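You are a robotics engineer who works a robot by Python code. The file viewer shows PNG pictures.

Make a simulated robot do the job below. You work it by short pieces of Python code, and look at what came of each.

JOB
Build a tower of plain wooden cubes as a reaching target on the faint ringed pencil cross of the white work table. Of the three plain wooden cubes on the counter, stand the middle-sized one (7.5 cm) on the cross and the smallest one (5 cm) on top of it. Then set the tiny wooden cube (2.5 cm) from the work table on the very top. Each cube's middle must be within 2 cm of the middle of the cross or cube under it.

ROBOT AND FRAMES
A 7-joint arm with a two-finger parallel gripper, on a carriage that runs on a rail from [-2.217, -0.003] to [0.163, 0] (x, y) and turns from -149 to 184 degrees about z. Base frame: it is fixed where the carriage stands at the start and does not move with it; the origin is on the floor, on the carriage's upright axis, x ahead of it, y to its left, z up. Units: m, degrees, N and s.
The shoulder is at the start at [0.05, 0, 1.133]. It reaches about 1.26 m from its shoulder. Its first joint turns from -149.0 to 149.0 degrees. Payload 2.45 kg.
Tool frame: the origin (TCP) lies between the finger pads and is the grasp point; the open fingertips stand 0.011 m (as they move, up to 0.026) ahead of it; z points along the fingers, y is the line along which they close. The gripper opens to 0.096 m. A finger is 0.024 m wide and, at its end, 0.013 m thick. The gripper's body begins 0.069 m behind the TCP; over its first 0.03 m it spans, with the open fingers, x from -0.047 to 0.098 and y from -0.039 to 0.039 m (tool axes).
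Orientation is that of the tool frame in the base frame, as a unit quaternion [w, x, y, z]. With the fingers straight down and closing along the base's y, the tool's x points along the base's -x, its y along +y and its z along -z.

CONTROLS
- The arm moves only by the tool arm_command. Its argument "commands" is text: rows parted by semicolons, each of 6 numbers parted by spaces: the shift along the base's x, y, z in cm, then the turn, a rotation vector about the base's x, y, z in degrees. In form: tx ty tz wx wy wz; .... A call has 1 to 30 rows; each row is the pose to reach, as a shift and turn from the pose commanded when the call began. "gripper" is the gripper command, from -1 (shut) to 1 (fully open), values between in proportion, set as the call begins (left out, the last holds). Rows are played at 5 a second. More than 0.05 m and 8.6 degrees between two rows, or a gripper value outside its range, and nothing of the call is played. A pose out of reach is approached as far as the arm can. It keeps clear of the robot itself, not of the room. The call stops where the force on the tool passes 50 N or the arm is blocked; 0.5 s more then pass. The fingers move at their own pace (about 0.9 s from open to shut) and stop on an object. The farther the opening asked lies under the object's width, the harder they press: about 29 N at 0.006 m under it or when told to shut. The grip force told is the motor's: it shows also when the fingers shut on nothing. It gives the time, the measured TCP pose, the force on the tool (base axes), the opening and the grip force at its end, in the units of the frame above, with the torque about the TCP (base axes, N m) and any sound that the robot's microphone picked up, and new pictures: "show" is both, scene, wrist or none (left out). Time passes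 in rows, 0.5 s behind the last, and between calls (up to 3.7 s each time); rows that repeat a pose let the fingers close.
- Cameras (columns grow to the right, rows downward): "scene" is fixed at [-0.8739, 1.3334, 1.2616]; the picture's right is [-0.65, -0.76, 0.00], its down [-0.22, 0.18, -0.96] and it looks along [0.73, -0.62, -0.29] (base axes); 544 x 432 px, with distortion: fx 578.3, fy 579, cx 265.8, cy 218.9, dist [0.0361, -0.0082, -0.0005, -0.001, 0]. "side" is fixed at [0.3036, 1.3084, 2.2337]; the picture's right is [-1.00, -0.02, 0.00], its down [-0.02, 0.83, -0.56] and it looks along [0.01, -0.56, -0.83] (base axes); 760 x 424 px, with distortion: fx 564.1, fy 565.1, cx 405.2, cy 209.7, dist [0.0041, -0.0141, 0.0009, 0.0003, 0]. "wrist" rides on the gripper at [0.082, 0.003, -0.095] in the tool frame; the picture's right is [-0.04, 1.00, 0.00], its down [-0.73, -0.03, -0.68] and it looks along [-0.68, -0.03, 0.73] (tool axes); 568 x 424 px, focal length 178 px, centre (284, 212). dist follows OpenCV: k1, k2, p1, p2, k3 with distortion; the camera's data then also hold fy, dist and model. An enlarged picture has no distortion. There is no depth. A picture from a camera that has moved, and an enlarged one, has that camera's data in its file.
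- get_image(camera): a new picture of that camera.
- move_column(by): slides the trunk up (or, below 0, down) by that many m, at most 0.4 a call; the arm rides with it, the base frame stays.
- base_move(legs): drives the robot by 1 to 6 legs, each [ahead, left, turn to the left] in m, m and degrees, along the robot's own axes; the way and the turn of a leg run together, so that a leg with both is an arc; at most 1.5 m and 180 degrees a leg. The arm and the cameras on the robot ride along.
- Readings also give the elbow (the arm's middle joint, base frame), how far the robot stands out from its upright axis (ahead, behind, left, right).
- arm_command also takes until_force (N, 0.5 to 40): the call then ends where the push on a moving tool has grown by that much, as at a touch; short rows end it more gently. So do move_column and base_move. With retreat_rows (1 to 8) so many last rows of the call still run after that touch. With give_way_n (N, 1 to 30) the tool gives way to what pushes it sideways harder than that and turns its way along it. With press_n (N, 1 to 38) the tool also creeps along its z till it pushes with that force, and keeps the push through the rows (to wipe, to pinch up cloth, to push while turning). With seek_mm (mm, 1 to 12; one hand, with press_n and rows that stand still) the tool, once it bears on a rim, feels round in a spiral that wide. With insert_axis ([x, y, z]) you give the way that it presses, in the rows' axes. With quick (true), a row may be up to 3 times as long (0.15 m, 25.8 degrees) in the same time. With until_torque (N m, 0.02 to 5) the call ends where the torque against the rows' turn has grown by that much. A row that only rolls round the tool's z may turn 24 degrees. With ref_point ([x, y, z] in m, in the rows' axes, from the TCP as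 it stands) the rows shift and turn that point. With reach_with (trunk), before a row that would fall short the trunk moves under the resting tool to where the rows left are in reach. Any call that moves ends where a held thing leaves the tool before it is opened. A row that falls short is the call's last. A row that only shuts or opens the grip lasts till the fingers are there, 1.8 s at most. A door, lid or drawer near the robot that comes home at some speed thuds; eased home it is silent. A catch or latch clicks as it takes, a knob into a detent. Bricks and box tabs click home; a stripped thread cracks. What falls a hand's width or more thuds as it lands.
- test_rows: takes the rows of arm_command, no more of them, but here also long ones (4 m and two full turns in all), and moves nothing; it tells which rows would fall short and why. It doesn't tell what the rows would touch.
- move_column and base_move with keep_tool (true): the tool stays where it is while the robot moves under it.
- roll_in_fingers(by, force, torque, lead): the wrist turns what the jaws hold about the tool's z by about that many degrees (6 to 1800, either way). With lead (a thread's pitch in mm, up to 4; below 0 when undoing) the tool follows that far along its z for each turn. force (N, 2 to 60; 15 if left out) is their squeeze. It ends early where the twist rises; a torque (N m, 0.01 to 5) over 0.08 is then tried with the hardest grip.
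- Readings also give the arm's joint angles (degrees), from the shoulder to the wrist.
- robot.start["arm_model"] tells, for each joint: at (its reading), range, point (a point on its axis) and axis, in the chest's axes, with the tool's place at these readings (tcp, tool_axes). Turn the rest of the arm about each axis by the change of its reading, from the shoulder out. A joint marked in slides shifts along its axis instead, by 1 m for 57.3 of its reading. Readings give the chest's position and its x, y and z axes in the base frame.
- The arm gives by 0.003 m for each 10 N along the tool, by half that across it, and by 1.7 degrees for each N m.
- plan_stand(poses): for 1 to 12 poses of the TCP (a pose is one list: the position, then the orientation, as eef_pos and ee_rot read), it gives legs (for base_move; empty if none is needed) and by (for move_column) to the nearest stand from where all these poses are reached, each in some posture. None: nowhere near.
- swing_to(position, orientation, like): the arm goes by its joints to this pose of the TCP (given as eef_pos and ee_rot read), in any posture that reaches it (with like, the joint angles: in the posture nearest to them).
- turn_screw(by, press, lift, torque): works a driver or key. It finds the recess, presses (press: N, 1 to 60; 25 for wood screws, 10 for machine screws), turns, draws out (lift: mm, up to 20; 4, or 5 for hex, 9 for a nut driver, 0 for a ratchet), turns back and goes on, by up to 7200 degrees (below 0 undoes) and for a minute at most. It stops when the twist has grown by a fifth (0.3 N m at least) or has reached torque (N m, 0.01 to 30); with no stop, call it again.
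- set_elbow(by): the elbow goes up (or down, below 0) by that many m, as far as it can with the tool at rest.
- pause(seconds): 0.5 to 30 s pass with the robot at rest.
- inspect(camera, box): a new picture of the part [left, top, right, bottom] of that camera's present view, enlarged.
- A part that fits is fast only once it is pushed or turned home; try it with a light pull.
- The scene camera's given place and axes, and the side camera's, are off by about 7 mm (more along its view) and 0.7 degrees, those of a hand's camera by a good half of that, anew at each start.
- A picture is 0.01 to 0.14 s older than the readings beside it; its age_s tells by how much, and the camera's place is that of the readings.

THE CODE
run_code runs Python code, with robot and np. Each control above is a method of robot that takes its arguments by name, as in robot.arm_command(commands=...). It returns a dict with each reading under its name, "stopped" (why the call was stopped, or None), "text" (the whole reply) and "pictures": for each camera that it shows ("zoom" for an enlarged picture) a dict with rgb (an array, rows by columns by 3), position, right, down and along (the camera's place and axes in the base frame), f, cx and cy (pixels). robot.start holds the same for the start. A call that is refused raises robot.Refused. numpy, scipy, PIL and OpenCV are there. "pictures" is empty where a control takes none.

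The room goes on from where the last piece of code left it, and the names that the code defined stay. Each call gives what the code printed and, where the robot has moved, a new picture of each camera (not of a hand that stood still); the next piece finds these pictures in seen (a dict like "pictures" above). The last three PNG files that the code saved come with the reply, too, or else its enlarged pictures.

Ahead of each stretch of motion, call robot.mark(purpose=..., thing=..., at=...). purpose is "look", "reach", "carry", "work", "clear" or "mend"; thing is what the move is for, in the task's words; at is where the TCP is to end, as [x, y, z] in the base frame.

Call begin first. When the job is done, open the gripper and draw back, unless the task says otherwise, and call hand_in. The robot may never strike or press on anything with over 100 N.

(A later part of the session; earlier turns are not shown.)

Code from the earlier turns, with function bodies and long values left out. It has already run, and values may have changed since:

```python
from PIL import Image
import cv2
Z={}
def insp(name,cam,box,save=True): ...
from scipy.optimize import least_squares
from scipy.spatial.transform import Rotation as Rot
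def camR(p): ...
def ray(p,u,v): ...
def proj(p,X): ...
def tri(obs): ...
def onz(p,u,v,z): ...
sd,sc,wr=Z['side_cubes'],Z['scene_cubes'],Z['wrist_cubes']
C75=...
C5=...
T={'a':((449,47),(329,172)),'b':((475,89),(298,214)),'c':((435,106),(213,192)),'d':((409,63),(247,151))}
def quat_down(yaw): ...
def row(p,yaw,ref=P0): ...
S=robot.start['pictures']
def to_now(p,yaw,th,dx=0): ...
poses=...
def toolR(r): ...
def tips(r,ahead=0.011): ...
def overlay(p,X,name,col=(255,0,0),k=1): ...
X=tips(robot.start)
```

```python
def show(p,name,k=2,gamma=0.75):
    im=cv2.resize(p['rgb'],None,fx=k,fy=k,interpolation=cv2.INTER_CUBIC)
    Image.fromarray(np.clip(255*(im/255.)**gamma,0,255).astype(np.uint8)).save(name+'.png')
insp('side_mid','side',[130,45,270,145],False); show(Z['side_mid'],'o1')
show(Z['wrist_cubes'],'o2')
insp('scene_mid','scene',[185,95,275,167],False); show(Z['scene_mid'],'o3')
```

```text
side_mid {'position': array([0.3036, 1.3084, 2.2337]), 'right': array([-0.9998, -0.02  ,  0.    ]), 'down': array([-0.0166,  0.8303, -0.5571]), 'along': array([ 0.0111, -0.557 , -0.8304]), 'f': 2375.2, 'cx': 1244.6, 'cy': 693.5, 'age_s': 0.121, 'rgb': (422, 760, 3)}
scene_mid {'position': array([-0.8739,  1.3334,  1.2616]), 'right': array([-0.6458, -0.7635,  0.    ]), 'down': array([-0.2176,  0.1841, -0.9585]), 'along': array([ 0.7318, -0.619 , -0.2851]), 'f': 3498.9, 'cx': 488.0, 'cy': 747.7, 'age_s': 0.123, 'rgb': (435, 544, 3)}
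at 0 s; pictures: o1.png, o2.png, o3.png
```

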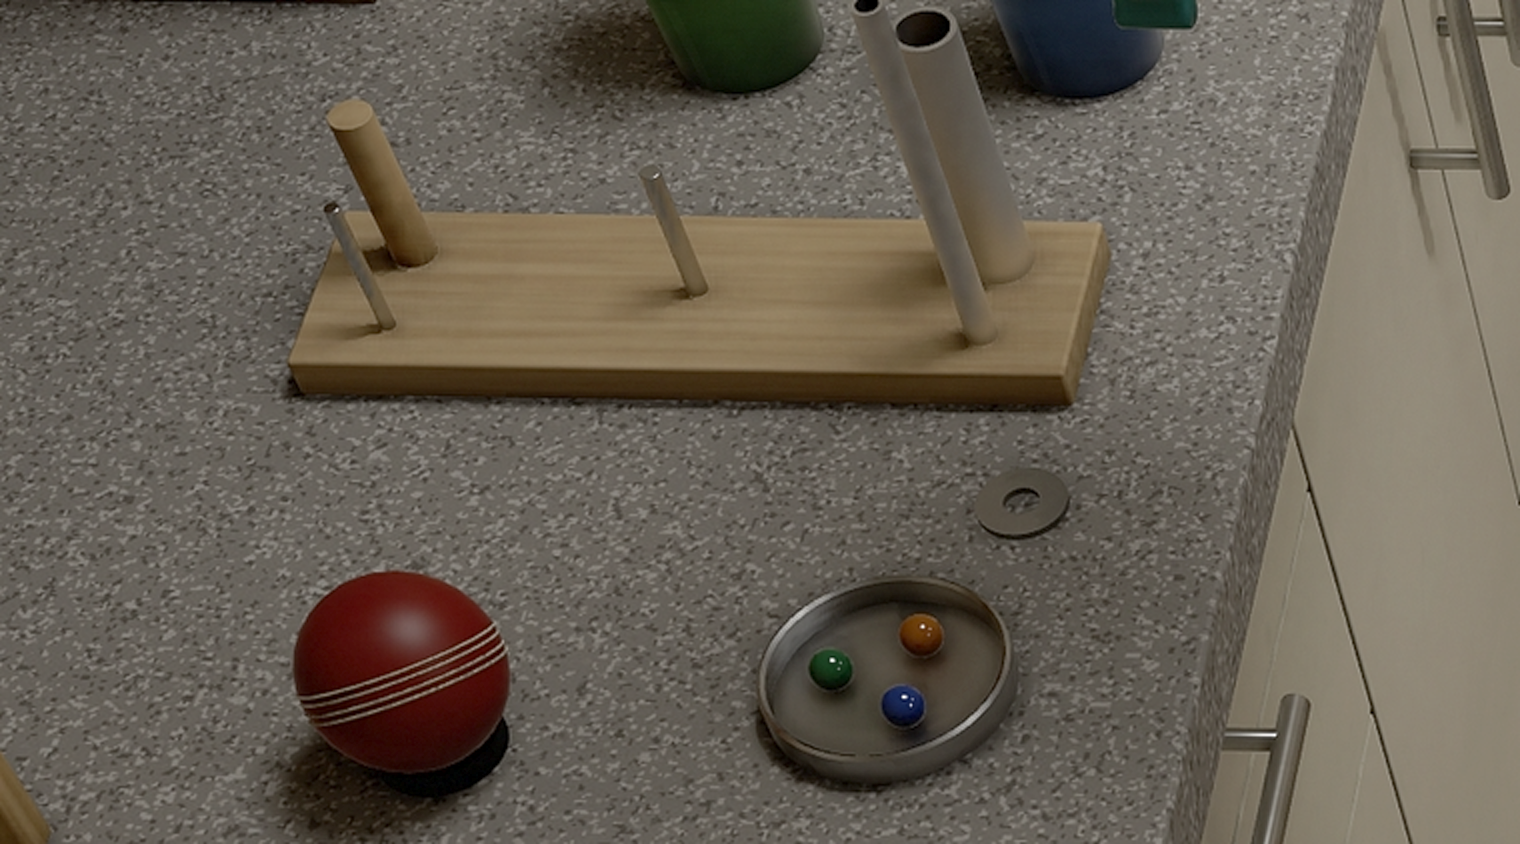

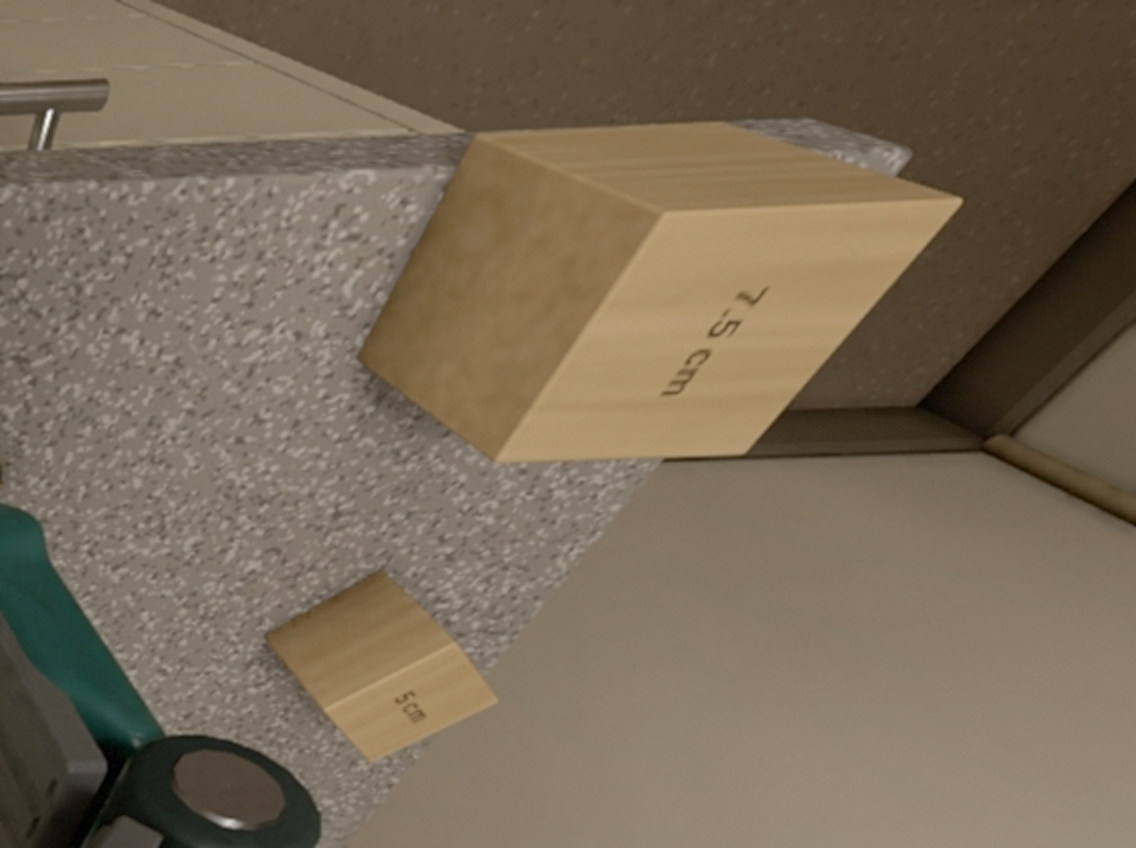

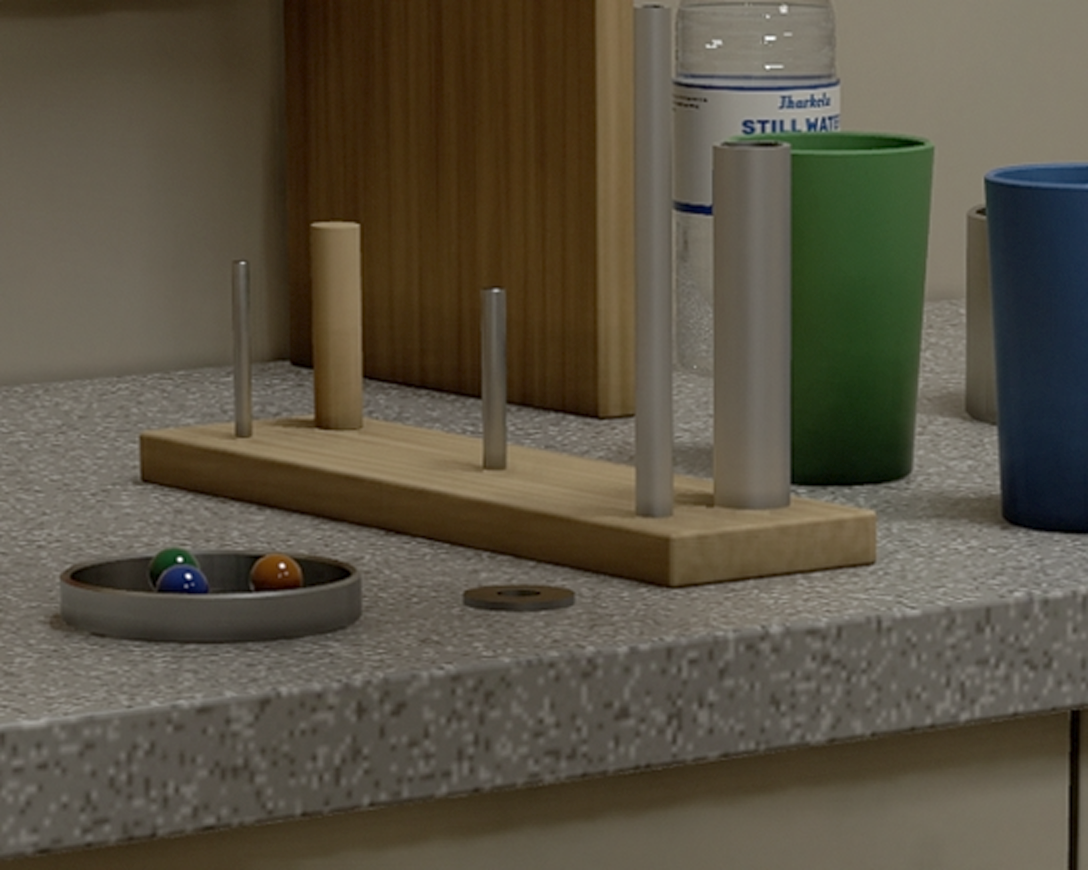

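```python
OBS=[]  # (cam, pic, u, v, id, sigma_px, reading)
def ob(cam,p,pid,u,v,k=1,sig=1.2,rd=None): OBS.append((cam,p,(u+.5)/k-.5,(v+.5)/k-.5,pid,sig,rd))
CUBES={'c75':(0.075,[.835,.326,.907,1.]),'c5':(0.05,[1.005,.351,.907,48.]),'c25':(0.025,[-.29,.685,.711,23.])}
def cube_pt(par,size,sx,sy,top,bev=0.0004):
    a=np.radians(par[3]);h=size/2-bev
    return np.array([par[0]+h*(sx*np.cos(a)-sy*np.sin(a)),par[1]+h*(sx*np.sin(a)+sy*np.cos(a)),par[2]+size/2+(h if top else -h)])
def corrected(p,e):
    q=dict(p);R=camR(p);q['position']=np.array(p['position'])+R.T@e[:3]
    R2=Rot.from_rotvec(e[3:6]).as_matrix()@R;q['right'],q['down'],q['along']=R2;return q
CI={'scene':0,'side':1,'wrist':2}
SAMEZ=[(('cube','c75'),('cube','c5')),(('cube','c25'),'cross'),('cross','x2')]
ZPRI=[]
def solve(verbose=True):
    free=sorted({o[4] for o in OBS if isinstance(o[4],str)})
    cubes=list(CUBES)
    x0=list(np.zeros(18))+[0,0]
    for c in cubes:x0+=list(CUBES[c][1])
    for f in free:x0+=list(tri([(o[1],o[2],o[3]) for o in OBS if o[4]==f])[0])
    def un(x):
        E=x[:18].reshape(3,6);C={c:x[20+4*i:24+4*i] for i,c in enumerate(cubes)};n=20+4*len(cubes)
        return E,C,{f:x[n+3*i:n+3*i+3] for i,f in enumerate(free)}
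    def res(x,detail=False):
        E,C,F=un(x);out=[];det=[];cache={}
        for cam,p,u,v,pid,sig,rd in OBS:
            if isinstance(pid,str):X=F[pid]
            elif pid[0]=='tip':
                X=toolR(rd).apply([pid[1]*.0115,pid[2]*(rd['finger_gap']/2+x[18]),.011+x[19]])+rd['eef_pos']
            else:X=cube_pt(C[pid[0]],CUBES[pid[0]][0],*pid[1:])
            if id(p) not in cache:cache[id(p)]=corrected(p,E[CI[cam]])
            d=proj(cache[id(p)],X)[0]-[u,v];out+=list(d/sig);det.append((cam,pid,d.round(1)))
        for i,k in enumerate((1,1,.6)):
            out+=list(E[i]/(k*np.array([.005,.005,.009,.009,.009,.009])))
        out+=[x[18]/.0015,x[19]/.0015]
        gz=lambda a:F[a][2] if isinstance(a,str) else C[a[1]][2]
        for a,b,*d in SAMEZ:out.append((gz(a)-gz(b)-(d[0] if d else 0))/.0003)
        for a,z,sg in ZPRI:out.append((gz(a)-z)/sg)
        return det if detail else np.array(out)
    r=least_squares(res,np.array(x0),loss='soft_l1',f_scale=2,x_scale='jac')
    cov=np.linalg.pinv(r.jac.T@r.jac);sdv=np.sqrt(np.diag(cov))
    E,C,F=un(r.x);sE,sC,sF=un(sdv)
    if verbose:
        print('cost',round(r.cost,1),'n',len(OBS),'tip',r.x[18:20].round(4))
        for c in CI:print(c,(E[CI[c]][:3]*1000).round(1),np.degrees(E[CI[c]][3:]).round(2))
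        for c in C:print(c,C[c].round(4),'+-',sC[c].round(4))
        for f in F:print(f,F[f].round(4),'+-',sF[f].round(4))
        print([d for d in res(r.x,True) if np.abs(d[2]).max()>2.5])
    return E,C,F
np.set_printoptions(suppress=True,linewidth=160)
for sx,sy,key in((-1,1,'-x+y'),(1,1,'+x+y'),(-1,-1,'-x-y'),(1,-1,'+x-y')):
    a,b,c=C75[key];ob('side',sd,('c75',sx,sy,1),*a);ob('scene',sc,('c75',sx,sy,1),*b);ob('wrist',wr,('c75',sx,sy,1),*c)
ob('side',sd,('c75',-1,1,0),628,332);ob('side',sd,('c75',1,1,0),474,331);ob('side',sd,('c75',-1,-1,0),653,210)
ob('scene',sc,('c75',-1,1,0),320,296);ob('scene',sc,('c75',1,1,0),251,277);ob('scene',sc,('c75',-1,-1,0),436,281)
ob('wrist',wr,('c75',-1,-1,0),478,134,2);ob('wrist',wr,('c75',1,-1,0),358,357,2);ob('wrist',wr,('c75',-1,1,0),724,123,2)
# 5 cm cube, yaw 48: (+,+)=+y corner c ; (+,-)=+x corner d ; (-,-)=-y corner a ; (-,+)=-x corner b
for sx,sy,key,w in((-1,-1,'a',(326,709)),(-1,1,'b',(454,644)),(1,1,'c',(497,701)),(1,-1,'d',(371,761))):
    a,b,c=C5[key];ob('side',sd,('c5',sx,sy,1),*a);ob('scene',sc,('c5',sx,sy,1),*b);ob('wrist',wr,('c5',sx,sy,1),*w,2)
ob('wrist',wr,('c5',-1,-1,0),266,635,2);ob('wrist',wr,('c5',-1,1,0),383,571,2)
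ob('side',sd,('c5',1,1,0),191,362);ob('side',sd,('c5',-1,1,0),276,302)
ob('scene',sc,('c5',1,1,0),105,249);ob('scene',sc,('c5',-1,1,0),188,251);ob('scene',sc,('c5',-1,-1,0),208,237)
# tiny, yaw 23
for sx,sy,key in((-1,-1,'a'),(-1,1,'b'),(1,1,'c'),(1,-1,'d')):
    a,b=T[key];ob('side',Z['side_tab'],('c25',sx,sy,1),*a);ob('scene',Z['scene_tiny'],('c25',sx,sy,1),*b)
ob('scene',Z['scene_tiny'],('c25',-1,1,0),293,292);ob('scene',Z['scene_tiny'],('c25',1,1,0),211,269);ob('side',Z['side_tab'],('c25',1,1,0),420,122)
ob('side',Z['side_tab'],'cross',309,329.5);ob('scene',Z['scene_cross'],'cross',269.5,214.5)
ob('side',Z['side_tab'],'x2',154,319.5);ob('scene',Z['scene_cross'],'x2',114.5,94.5)
L={'orange':((921,635),(276,577),(775,197)),'green':((830,669),(173,570),(795,239)),'blue':((903,706),(183,588),(835,194)),
'washer':((1021,501),(519,593),(641,162)),'pipeB':((923,29),(752,145),(416,355)),'pipeS':((867,4),(653,7),(492,430)),
'dowel':((350,115),(336,224),(486,533)),'pin':((331,208),(240,262),(540,520)),'board1':((1064,375),(671,536),(547,163)),'board2':((1102,224),(875,511),(398,167)),'board3':((290,364),(140,435),(568,477))}
for n,(a,b,c) in L.items():
    ob('side',Z['side_mid'],n,*a,2);ob('scene',Z['scene_mid'],n,*b,2);ob('wrist',Z['wrist_grip'],n,*c,2)
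s0=robot.start
for pid,uv in((('tip',1,1),(833,219)),(('tip',-1,1),(807,313)),(('tip',1,-1),(299,232)),(('tip',-1,-1),(333,324))): ob('wrist',Z['wrist_grip'],pid,*uv,2,2,s0)
for pid,uv in((('tip',1,-1),(899,265)),(('tip',-1,-1),(808,264))): ob('side',Z['side_grip'],pid,*uv,2,2,s0)
for pid,uv in((('tip',1,-1),(665,569)),(('tip',-1,-1),(614,566)),(('tip',1,1),(407,578))): ob('scene',Z['scene_grip2'],pid,*uv,2,2,s0)
E,C,F=solve()
```

```text
cost 28.2 n 97 tip [0.0012 0.    ]
scene [ -2.3   2.8 -16.3] [-0.06 -0.23  0.43]
side [  5.5   2.1 -11.7] [ 0.3  -0.42  0.13]
wrist [2.3 1.7 4.2] [0.35 0.13 0.33]
c75 [0.8172 0.3381 0.9081 0.7783] +- [0.0011 0.001  0.0016 0.2234]
c5 [ 0.9869  0.3627  0.9078 47.5347] +- [0.0013 0.0011 0.0016 0.3774]
c25 [-0.3099  0.7006  0.7199 22.1162] +- [0.0026 0.0028 0.0025 0.5271]
blue [0.8929 0.1513 0.92  ] +- [0.0012 0.0011 0.0017]
board1 [ 0.8636 -0.0149  0.9243] +- [0.0012 0.0012 0.0018]
board2 [ 0.8634 -0.0984  0.9247] +- [0.0012 0.0013 0.0018]
board3 [ 1.1633 -0.0143  0.923 ] +- [0.0018 0.0017 0.002 ]
cross [-0.2264  0.8269  0.7199] +- [0.0027 0.0027 0.0025]
dowel [ 1.1296 -0.0749  0.9949] +- [0.0017 0.0016 0.0019]
green [0.9235 0.1341 0.92  ] +- [0.0013 0.0012 0.0018]
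orange [0.8933 0.1165 0.92  ] +- [0.0012 0.0011 0.0017]
pin [ 1.13   -0.0348  0.9845] +- [0.0017 0.0016 0.0019]
pipeB [ 0.8986 -0.0755  1.0404] +- [0.0012 0.0012 0.0018]
pipeS [ 0.8988 -0.0358  1.0857] +- [0.0012 0.001  0.0017]
washer [0.8733 0.0382 0.9101] +- [0.0012 0.0011 0.0018]
x2 [-0.1493  0.8233  0.7199] +- [0.0026 0.0026 0.0025]
[]
at 0 s; pictures: none, as the robot has not moved
```

```python
from scipy.special import comb
def bez(ctrl,n=400):
    ctrl=np.array(ctrl,float);m=len(ctrl)-1;t=np.linspace(0,1,n)[:,None]
    return sum(comb(m,i)*t**i*(1-t)**(m-i)*ctrl[i] for i in range(m+1))
def timed(path,vmax=0.046,wmax=8.0,ramp=3):
    # path: dense [x,y,z,yaw]; rows with eased start and end
    d=np.diff(path,axis=0);c=np.maximum(np.linalg.norm(d[:,:3],axis=1)/vmax,np.abs(d[:,3])/wmax)
    s=np.r_[0,np.cumsum(c)];n=1
    while True:
        i=np.arange(n);w=np.minimum(1,np.minimum((i+.7)/(ramp+.7),(n-i-.4)/(ramp+.6)))
        if w.sum()>=s[-1]:break
        n+=1
    u=np.cumsum(w)/w.sum()*s[-1]
    return np.c_[[np.interp(u,s,path[:,k]) for k in range(4)]].T
def yaw_of(r):
    M=toolR(r).as_matrix();return float(np.degrees(np.arctan2(-M[0,1],M[1,1])))
def state(r): return np.r_[r['eef_pos'],yaw_of(r)]
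CMD=state(robot.start)
def rows_txt(rows):
    return ';'.join(f"{(p[0]-CMD[0])*100:.3f} {(p[1]-CMD[1])*100:.3f} {(p[2]-CMD[2])*100:.3f} 0 0 {p[3]-CMD[3]:.3f}" for p in rows)
def go(rows,**kw):
    global CMD,R_
    R_=robot.arm_command(commands=rows_txt(rows),**kw)
    CMD=np.array(rows[-1],float) if not R_['stopped'] else state(R_)
    print(R_['text']);print('cmd',CMD.round(4),'meas',state(R_).round(4));return R_
tgt=np.array([C['c75'][0],C['c75'][1],1.025,C['c75'][3]])
rows=timed(bez([CMD,[.785,.15,1.17,.3],[tgt[0],tgt[1],1.16,tgt[3]],tgt]))
print(rows.round(3))
t=robot.test_rows(commands=rows_txt(rows))['text'];print(t)
if 'every row' in t:
    robot.mark(purpose='reach',thing='middle-sized wooden cube (7.5 cm)',at=[float(tgt[0]),float(tgt[1]),0.963])
    r1=go(rows,gripper=1)
```

```text
[[0.762 0.009 1.17  0.016]
 [0.766 0.028 1.17  0.056]
 [0.771 0.059 1.17  0.12 ]
 [0.777 0.101 1.168 0.212]
 [0.784 0.142 1.164 0.306]
 [0.791 0.184 1.158 0.402]
 [0.798 0.224 1.149 0.499]
 [0.805 0.263 1.134 0.593]
 [0.811 0.299 1.112 0.68 ]
 [0.815 0.325 1.079 0.746]
 [0.817 0.336 1.051 0.772]
 [0.817 0.338 1.032 0.778]
 [0.817 0.338 1.025 0.778]]
every row is in reach
time: 3.1
eef_pos: [0.8166, 0.3385, 1.0258]
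ee_rot: [0.002, -0.008, 1.0, -0.002]
force: [0.1, -0.1, 0.4]
moment: [-0.03, 0.0, -0.02]
finger_gap: 0.096
grip_force: 0.1
joint angles: [-23.9, 97.4, 10.8, 11.3, -0.2, -97.3, 22.9]
elbow: [0.7252, 0.2986, 1.2292]
joints allow a turn about the tool's z of: [150.0, -190.0]
trunk travel left (down, up): [-0.638, 0.072]
robot x, y, heading: [0.0023, 0.0042, 0.2]
stands out: [0.865, 2.427, 0.408, 0.219]
chest position: [-0.0004, 0.0006, 1.1325]
chest axes: [[1.0, 0.0, 0.0], [0.0, 1.0, 0.0], [0.0, 0.0, 1.0]]
cmd [0.8172 0.3381 1.025  0.7783] meas [0.8166 0.3385 1.0258 0.9163]
at 3 s; pictures: scene, wrist, side
```

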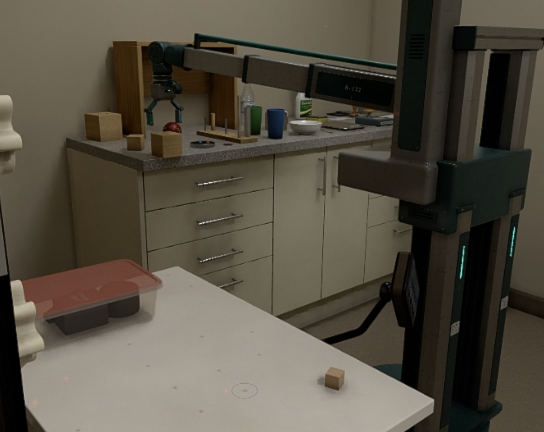

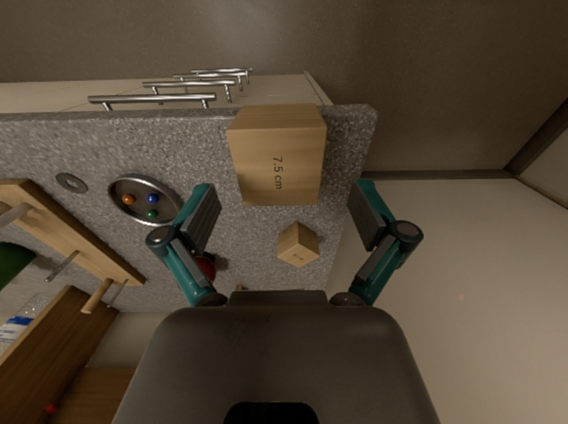

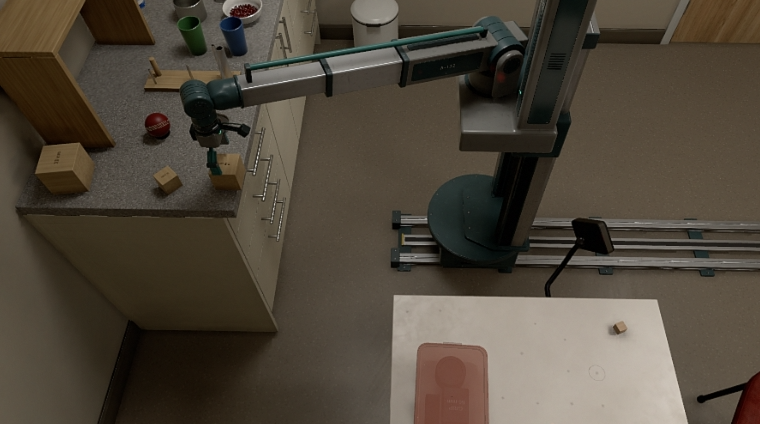

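```python
def corners(par,size): return np.array([cube_pt(par,size,sx,sy,t) for t in(1,0) for sx,sy in((-1,-1),(-1,1),(1,1),(1,-1))])
p=insp('w1','wrist',[160,90,400,275],False)
X=np.r_[corners(C['c75'],.075),corners(C['c5'],.05)]
overlay(corrected(p,E[2]),X,'o1',k=2);print((proj(corrected(p,E[2]),X)*2+.5).round(0))
p=insp('s1','scene',[115,95,205,167],False)
X=np.r_[tips(r1),corners(C['c75'],.075)]
overlay(corrected(p,E[0]),X,'o2',k=2)
```

```text
w1 {'position': array([0.7336, 0.3404, 1.1207]), 'right': array([ 0.0232,  0.9997, -0.0011]), 'down': array([ 0.7325, -0.0163,  0.6805]), 'along': array([ 0.6803, -0.0166, -0.7328]), 'f': 408.3, 'cx': 293.2, 'cy': 279.6, 'age_s': 0.11, 'rgb': (424, 568, 3)}
[[332. 171.]
 [804. 155.]
 [754. 519.]
 [416. 526.]
 [410.  60.]
 [742.  47.]
 [717. 349.]
 [457. 356.]
 [563. 764.]
 [661. 701.]
 [761. 758.]
 [662. 812.]
 [567. 657.]
 [653. 592.]
 [742. 650.]
 [655. 707.]]
s1 {'position': array([-0.8739,  1.3334,  1.2616]), 'right': array([-0.6458, -0.7635,  0.    ]), 'down': array([-0.2176,  0.1841, -0.9585]), 'along': array([ 0.7318, -0.619 , -0.2851]), 'f': 3506.9, 'cx': 911.3, 'cy': 748.4, 'age_s': 0.13, 'rgb': (435, 544, 3)}
at 3 s; pictures: o1.png, o2.png
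```

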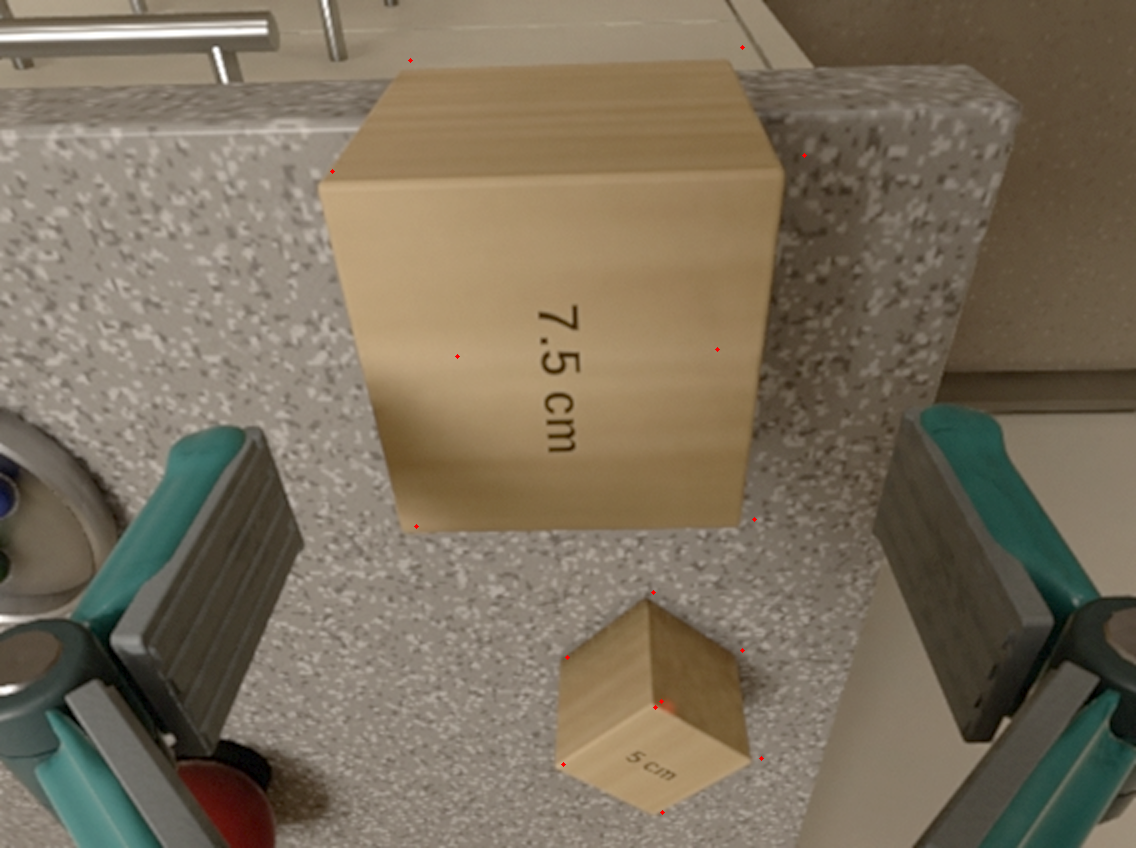

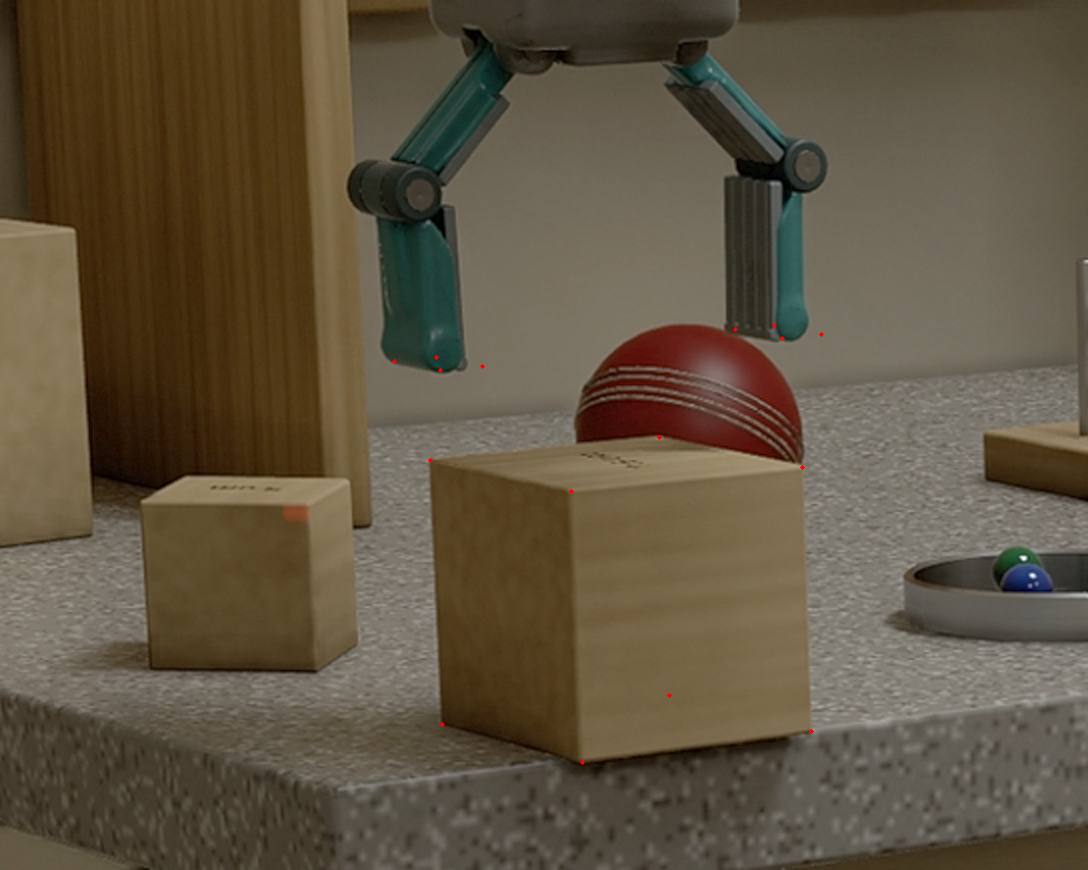

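```python
OBS=[(c,p,u,v,i,s,(rd if rd is not None else (s0 if c=='wrist' else None))) for c,p,u,v,i,s,rd in OBS]
def tip_ahead(g): return .011
def solve(verbose=True,skip=('blue','green','orange','board1','board2','board3','dowel','pin','pipeB','pipeS','washer')):
    free=sorted({o[4] for o in OBS if isinstance(o[4],str)})
    cubes=list(CUBES);rds=list({id(o[6]):o[6] for o in OBS if o[6] is not None}.values());ri={id(r):i for i,r in enumerate(rds)}
    x0=list(np.zeros(18))+[0,0]
    for c in cubes:x0+=list(CUBES[c][1])
    for f in free:x0+=list(tri([(o[1],o[2],o[3]) for o in OBS if o[4]==f])[0])
    n0=len(x0);x0+=[0]*(6*len(rds))
    def un(x):
        E=x[:18].reshape(3,6);C={c:x[20+4*i:24+4*i] for i,c in enumerate(cubes)};n=20+4*len(cubes)
        return E,C,{f:x[n+3*i:n+3*i+3] for i,f in enumerate(free)}
    RC={id(o[1]):camR(o[1]) for o in OBS};TR={id(r):toolR(r).as_matrix() for r in rds}
    def res(x,detail=False):
        E,C,F=un(x);D=x[n0:].reshape(-1,6);out=[];det=[]
        ER=Rot.from_rotvec(E[:,3:]).as_matrix();DR=Rot.from_rotvec(D[:,3:]).as_matrix()
        for cam,p,u,v,pid,sig,rd in OBS:
            if rd is not None: j=ri[id(rd)];t0=np.array(rd['eef_pos'])
            if isinstance(pid,str):X=F[pid]
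            elif pid[0]=='tip':X=DR[j]@TR[id(rd)]@[pid[1]*.0115,pid[2]*(rd['finger_gap']/2+x[18]),.011+x[19]]+t0+D[j,:3]
            else:X=cube_pt(C[pid[0]],CUBES[pid[0]][0],*pid[1:])
            if cam=='wrist':X=DR[j].T@(X-t0-D[j,:3])+t0
            k=CI[cam];c=ER[k]@(RC[id(p)]@(X-p['position'])-E[k,:3])
            d=np.array([p['cx']+p['f']*c[0]/c[2]-u,p['cy']+p['f']*c[1]/c[2]-v]);out+=list(d/sig)
            if detail:det.append((cam,pid,d.round(1)))
        for i,k in enumerate((1,1,.6)):out+=list(E[i]/(k*np.array([.005,.005,.009,.009,.009,.009])))
        out+=[x[18]/.0015,x[19]/.0015]+list((D/np.array([.0008]*3+[.0035]*3)).ravel())
        gz=lambda a:F[a][2] if isinstance(a,str) else C[a[1]][2]
        for a,b,*d in SAMEZ:out.append((gz(a)-gz(b)-(d[0] if d else 0))/.0003)
        for a,z,sg in ZPRI:out.append((gz(a)-z)/sg)
        return det if detail else np.array(out)
    r=least_squares(res,np.array(x0),x_scale='jac')
    r=least_squares(res,r.x,loss='soft_l1',f_scale=2,x_scale='jac',max_nfev=15)
    sdv=np.sqrt(np.diag(np.linalg.pinv(r.jac.T@r.jac)))
    E,C,F=un(r.x);sE,sC,sF=un(sdv)
    if verbose:
        print('cost',round(r.cost,1),'n',len(OBS),'tip',r.x[18:20].round(4))
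        for c in CI:print(c,(E[CI[c]][:3]*1000).round(1),np.degrees(E[CI[c]][3:]).round(2))
        for d in r.x[n0:].reshape(-1,6):print(' pose err',(d[:3]*1000).round(1),np.degrees(d[3:]).round(2))
        for c in C:print(c,C[c].round(4),'+-',sC[c].round(4))
        for f in F:
            if f not in skip:print(f,F[f].round(4),'+-',sF[f].round(4))
        print([d for d in res(r.x,True) if np.abs(d[2]).max()>2.5])
    return E,C,F
for pid,uv in ((('c75',-1,-1,1),(320,183)),(('c75',-1,1,1),(783,170)),(('c75',1,1,1),(739,526)),(('c75',1,-1,1),(403,531)),(('c75',-1,-1,0),(403,70)),(('c75',-1,1,0),(728,60)),
 (('c5',-1,-1,1),(555,767)),(('c5',-1,1,1),(653,705)),(('c5',1,1,1),(751,761)),(('c5',1,-1,1),(654,814)),(('c5',-1,-1,0),(561,660)),(('c5',-1,1,0),(647,598)),(('c5',1,1,0),(735,654))):
    ob('wrist',Z['w1'],pid,*uv,2,1.2,r1)
for pid,uv in((('tip',1,-1),(776,339)),(('tip',-1,-1),(725,331)),(('tip',1,1),(466,368))): ob('scene',Z['s1'],pid,*uv,2,2,r1)
E,C,F=solve()
```

```text
cost 34.7 n 113 tip [0.0014 0.    ]
scene [ -3.9   3.3 -13. ] [-0.1  -0.3   0.42]
side [ 4.7  1.5 -9.6] [ 0.27 -0.4   0.06]
wrist [2.6 1.9 3.3] [0.26 0.29 0.31]
 pose err [ 0.4 -1.1  0.1] [-0.08 -0.16 -0.06]
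 pose err [-0.3  0.8 -0.1] [-0.11  0.08  0.05]
c75 [0.8183 0.3358 0.9081 0.5845] +- [0.0009 0.0009 0.0016 0.1911]
c5 [ 0.9881  0.3601  0.9078 47.4252] +- [0.001  0.001  0.0016 0.34  ]
c25 [-0.3076  0.6993  0.7194 22.0436] +- [0.0023 0.0026 0.0024 0.5248]
cross [-0.2241  0.8255  0.7195] +- [0.0024 0.0025 0.0024]
x2 [-0.1471  0.8218  0.7194] +- [0.0023 0.0024 0.0024]
[('scene', ('tip', -1, -1), array([ 4. , -0.5]))]
at 3 s; pictures: none, as the robot has not moved
```

```python
tgt=np.array([.8186,.3356,.963,.6])
go(timed(bez([CMD,[tgt[0],tgt[1],1.0,tgt[3]],tgt]),vmax=.022,ramp=2))
if not R_['stopped']:
    rg1=go([CMD.copy()],gripper=-1)
```

```text
time: 4.8
eef_pos: [0.8188, 0.335, 0.9627]
ee_rot: [0.001, -0.004, 1.0, -0.001]
force: [-0.3, 0.6, -0.3]
moment: [-0.03, 0.0, -0.01]
finger_gap: 0.096
grip_force: 0.1
joint angles: [-23.6, 93.2, 10.7, 11.1, -0.2, -93.1, 23.2]
elbow: [0.7258, 0.2979, 1.1731]
joints allow a turn about the tool's z of: [150.0, -190.0]
trunk travel left (down, up): [-0.638, 0.072]
robot x, y, heading: [0.0023, 0.0042, 0.2]
stands out: [0.867, 2.427, 0.405, 0.218]
chest position: [-0.0004, 0.0006, 1.1325]
chest axes: [[1.0, 0.0, 0.0], [0.0, 1.0, 0.0], [0.0, 0.0, 1.0]]
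cmd [0.8186 0.3356 0.963  0.6   ] meas [0.8188 0.335  0.9627 0.4582]
time: 6.0
eef_pos: [0.8188, 0.3351, 0.9628]
ee_rot: [0.001, -0.004, 1.0, -0.002]
force: [-0.5, -0.4, -0.3]
mean force: [0.03, 0.05, 0.07]
moment: [0.0, 0.05, 0.02]
finger_gap: 0.0747
grip_force: 28.7
joint angles: [-23.6, 93.2, 10.7, 11.1, -0.2, -93.2, 23.2]
elbow: [0.7258, 0.2979, 1.1731]
joints allow a turn about the tool's z of: [150.0, -190.0]
trunk travel left (down, up): [-0.638, 0.072]
robot x, y, heading: [0.0023, 0.0042, 0.2]
stands out: [0.867, 2.427, 0.394, 0.218]
chest position: [-0.0004, 0.0006, 1.1325]
chest axes: [[1.0, 0.0, 0.0], [0.0, 1.0, 0.0], [0.0, 0.0, 1.0]]
cmd [0.8186 0.3356 0.963  0.6   ] meas [0.8188 0.3351 0.9628 0.4581]
at 6 s; pictures: scene, wrist, side
```

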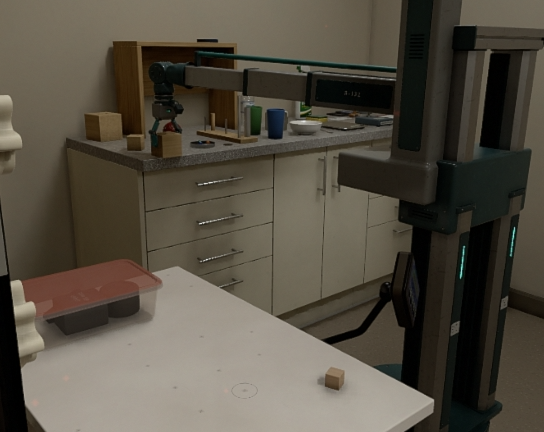

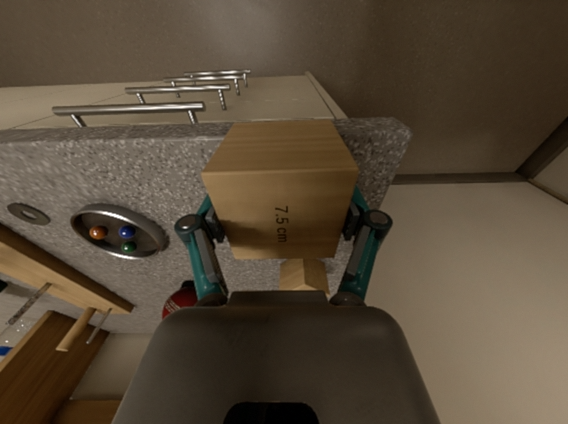

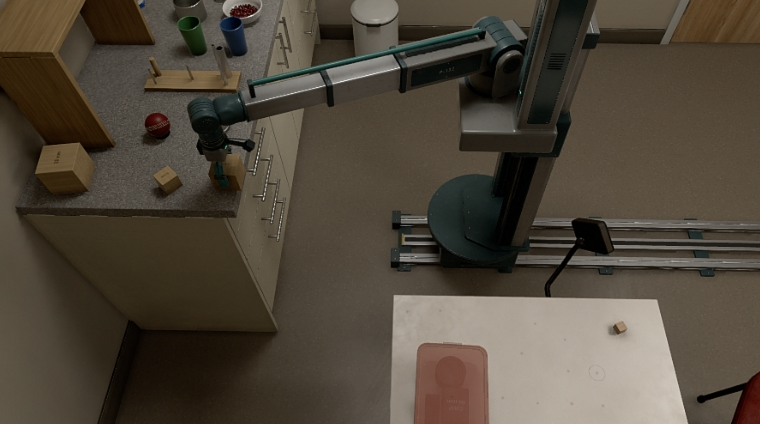

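```python
insp('wg1','wrist',[160,90,400,275],False)
robot.mark(purpose='carry',thing='middle-sized wooden cube (7.5 cm)',at=[-0.224,0.8255,0.775])
go(timed(bez([CMD,CMD+[0,0,.04,0],CMD+[-.008,.01,.06,0]]),vmax=.025,ramp=2))
if not R_['stopped'] and R_['finger_gap']>.07:
    rb=robot.base_move(legs=[[0,0,40]]);print(rb['text']);CMD=state(rb);print(CMD)
```

```text
wg1 {'position': array([0.7355, 0.339 , 1.0587]), 'right': array([ 0.0334,  0.9995, -0.0035]), 'down': array([ 0.7321, -0.0221,  0.6808]), 'along': array([ 0.6804, -0.0253, -0.7325]), 'f': 408.3, 'cx': 293.2, 'cy': 279.6, 'age_s': 0.128, 'rgb': (424, 568, 3)}
time: 7.6
eef_pos: [0.8107, 0.344, 1.0235]
ee_rot: [0.001, -0.004, 1.0, -0.002]
force: [0.5, 0.2, -1.3]
moment: [-0.01, -0.04, -0.01]
finger_gap: 0.0747
grip_force: 28.7
joint angles: [-24.4, 97.3, 10.7, 11.2, -0.2, -97.3, 24.0]
elbow: [0.7199, 0.3048, 1.226]
joints allow a turn about the tool's z of: [140.0, -190.0]
trunk travel left (down, up): [-0.638, 0.072]
robot x, y, heading: [0.0023, 0.0042, 0.2]
stands out: [0.859, 2.427, 0.403, 0.219]
chest position: [-0.0003, 0.0007, 1.1325]
chest axes: [[1.0, 0.0, -0.0001], [0.0, 1.0, -0.0001], [0.0001, 0.0001, 1.0]]
cmd [0.8106 0.3456 1.023  0.6   ] meas [0.8107 0.344  1.0235 0.4581]
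time: 9.9
eef_pos: [0.4119, 0.7773, 1.0234]
ee_rot: [0.001, -0.337, 0.941, -0.001]
force: [-0.2, 0.0, -1.3]
moment: [-0.03, -0.02, 0.02]
finger_gap: 0.0747
grip_force: 29.3
joint angles: [-24.4, 97.3, 10.7, 11.2, -0.2, -97.2, 24.0]
elbow: [0.3662, 0.6899, 1.2265]
trunk travel left (down, up): [-0.638, 0.072]
robot x, y, heading: [0.0029, -0.0015, 39.0]
stands out: [0.859, 1.962, 1.622, 0.33]
chest position: [-0.0002, 0.0007, 1.1325]
chest axes: [[0.7762, 0.6304, -0.0002], [-0.6304, 0.7762, 0.0], [0.0002, 0.0001, 1.0]]
[ 0.4119      0.7773      1.0234     39.40781455]
at 10 s; pictures: scene, wrist, side, 073_zoom.png
```

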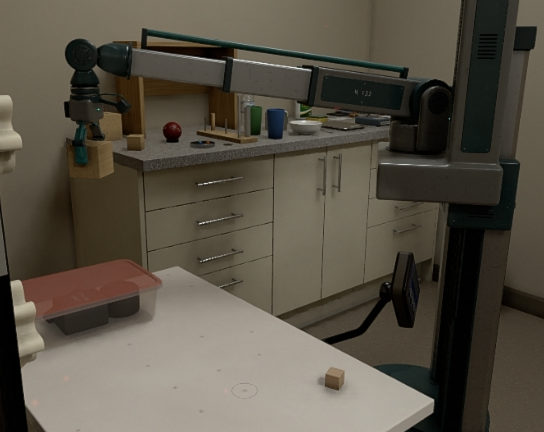

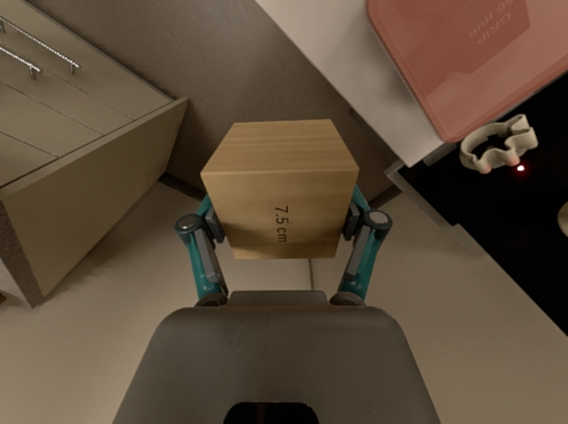

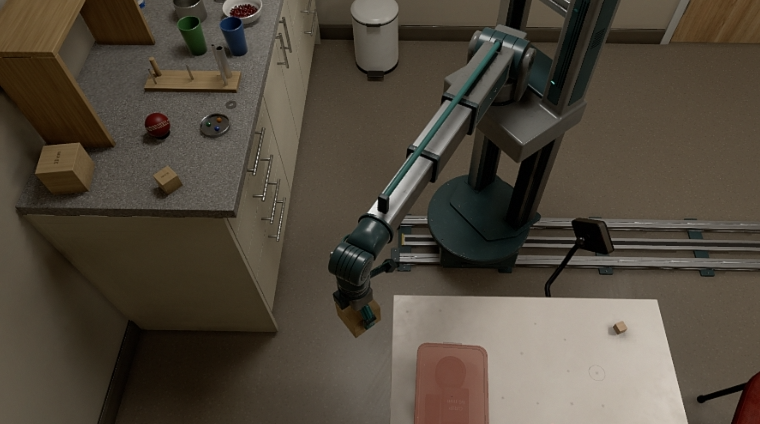

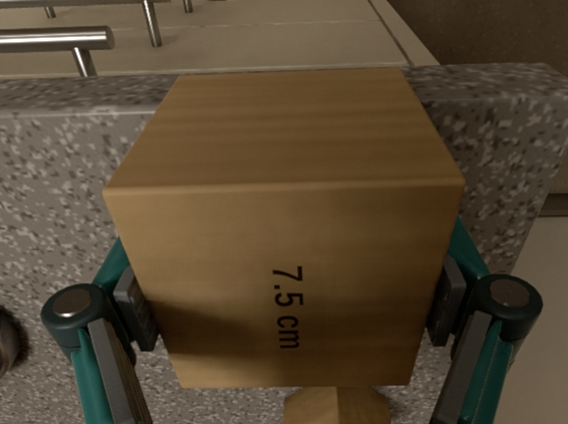

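```python
W=seen['wrist']
print('lower clip',tri([(corrected(W,E[2]),500,145),(corrected(seen['scene'],E[0]),25,320)]))
print('panel foot',onz(corrected(W,E[2]),400,168,.72),onz(corrected(W,E[2]),440,146,.72))
print('box corners',[onz(corrected(W,E[2]),u,v,.805).round(3) for u,v in((367,10),(447,142),(565,82))])
for y in(1.0,1.05,1.1):
    o,d=ray(corrected(seen['scene'],E[0]),22,140);print('upper clip if y',y,(o+d*(y-o[1])/d[1]).round(3))
p=insp('w2','wrist',[160,90,400,275],False);show(p,'o1')
p=insp('s2','scene',[45,115,135,187],False);show(p,'o2')
p=insp('d2','side',[300,275,425,345],False);show(p,'o3')
```

```text
lower clip (array([0.2039, 1.0671, 0.7869]), [0.0468, 0.0468])
panel foot [0.35288917 1.09100959 0.72      ] [0.26955033 1.10904466 0.72      ]
box corners [array([0.268, 0.79 , 0.805]), array([0.276, 1.031, 0.805]), array([0.14 , 1.068, 0.805])]
upper clip if y 1.0 [0.199 1.    1.097]
upper clip if y 1.05 [0.043 1.05  1.121]
upper clip if y 1.1 [-0.114  1.1    1.145]
w2 {'position': array([0.3463, 0.7296, 1.1184]), 'right': array([-0.6053,  0.796 , -0.004 ]), 'down': array([0.5818, 0.446 , 0.6802]), 'along': array([ 0.5432,  0.4094, -0.733 ]), 'f': 408.3, 'cx': 293.2, 'cy': 279.6, 'age_s': 0.13, 'rgb': (424, 568, 3)}
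s2 {'position': array([-0.8739,  1.3334,  1.2616]), 'right': array([-0.6458, -0.7635,  0.    ]), 'down': array([-0.2176,  0.1841, -0.9585]), 'along': array([ 0.7318, -0.619 , -0.2851]), 'f': 3506.9, 'cx': 1332.1, 'cy': 626.9, 'age_s': 0.117, 'rgb': (435, 544, 3)}
d2 {'position': array([0.3036, 1.3084, 2.2337]), 'right': array([-0.9998, -0.02  ,  0.    ]), 'down': array([-0.0166,  0.8303, -0.5571]), 'along': array([ 0.0111, -0.557 , -0.8304]), 'f': 3408.1, 'cx': 637.8, 'cy': -393.7, 'age_s': 0.114, 'rgb': (422, 760, 3)}
at 10 s; pictures: o1.png, o2.png, o3.png
```

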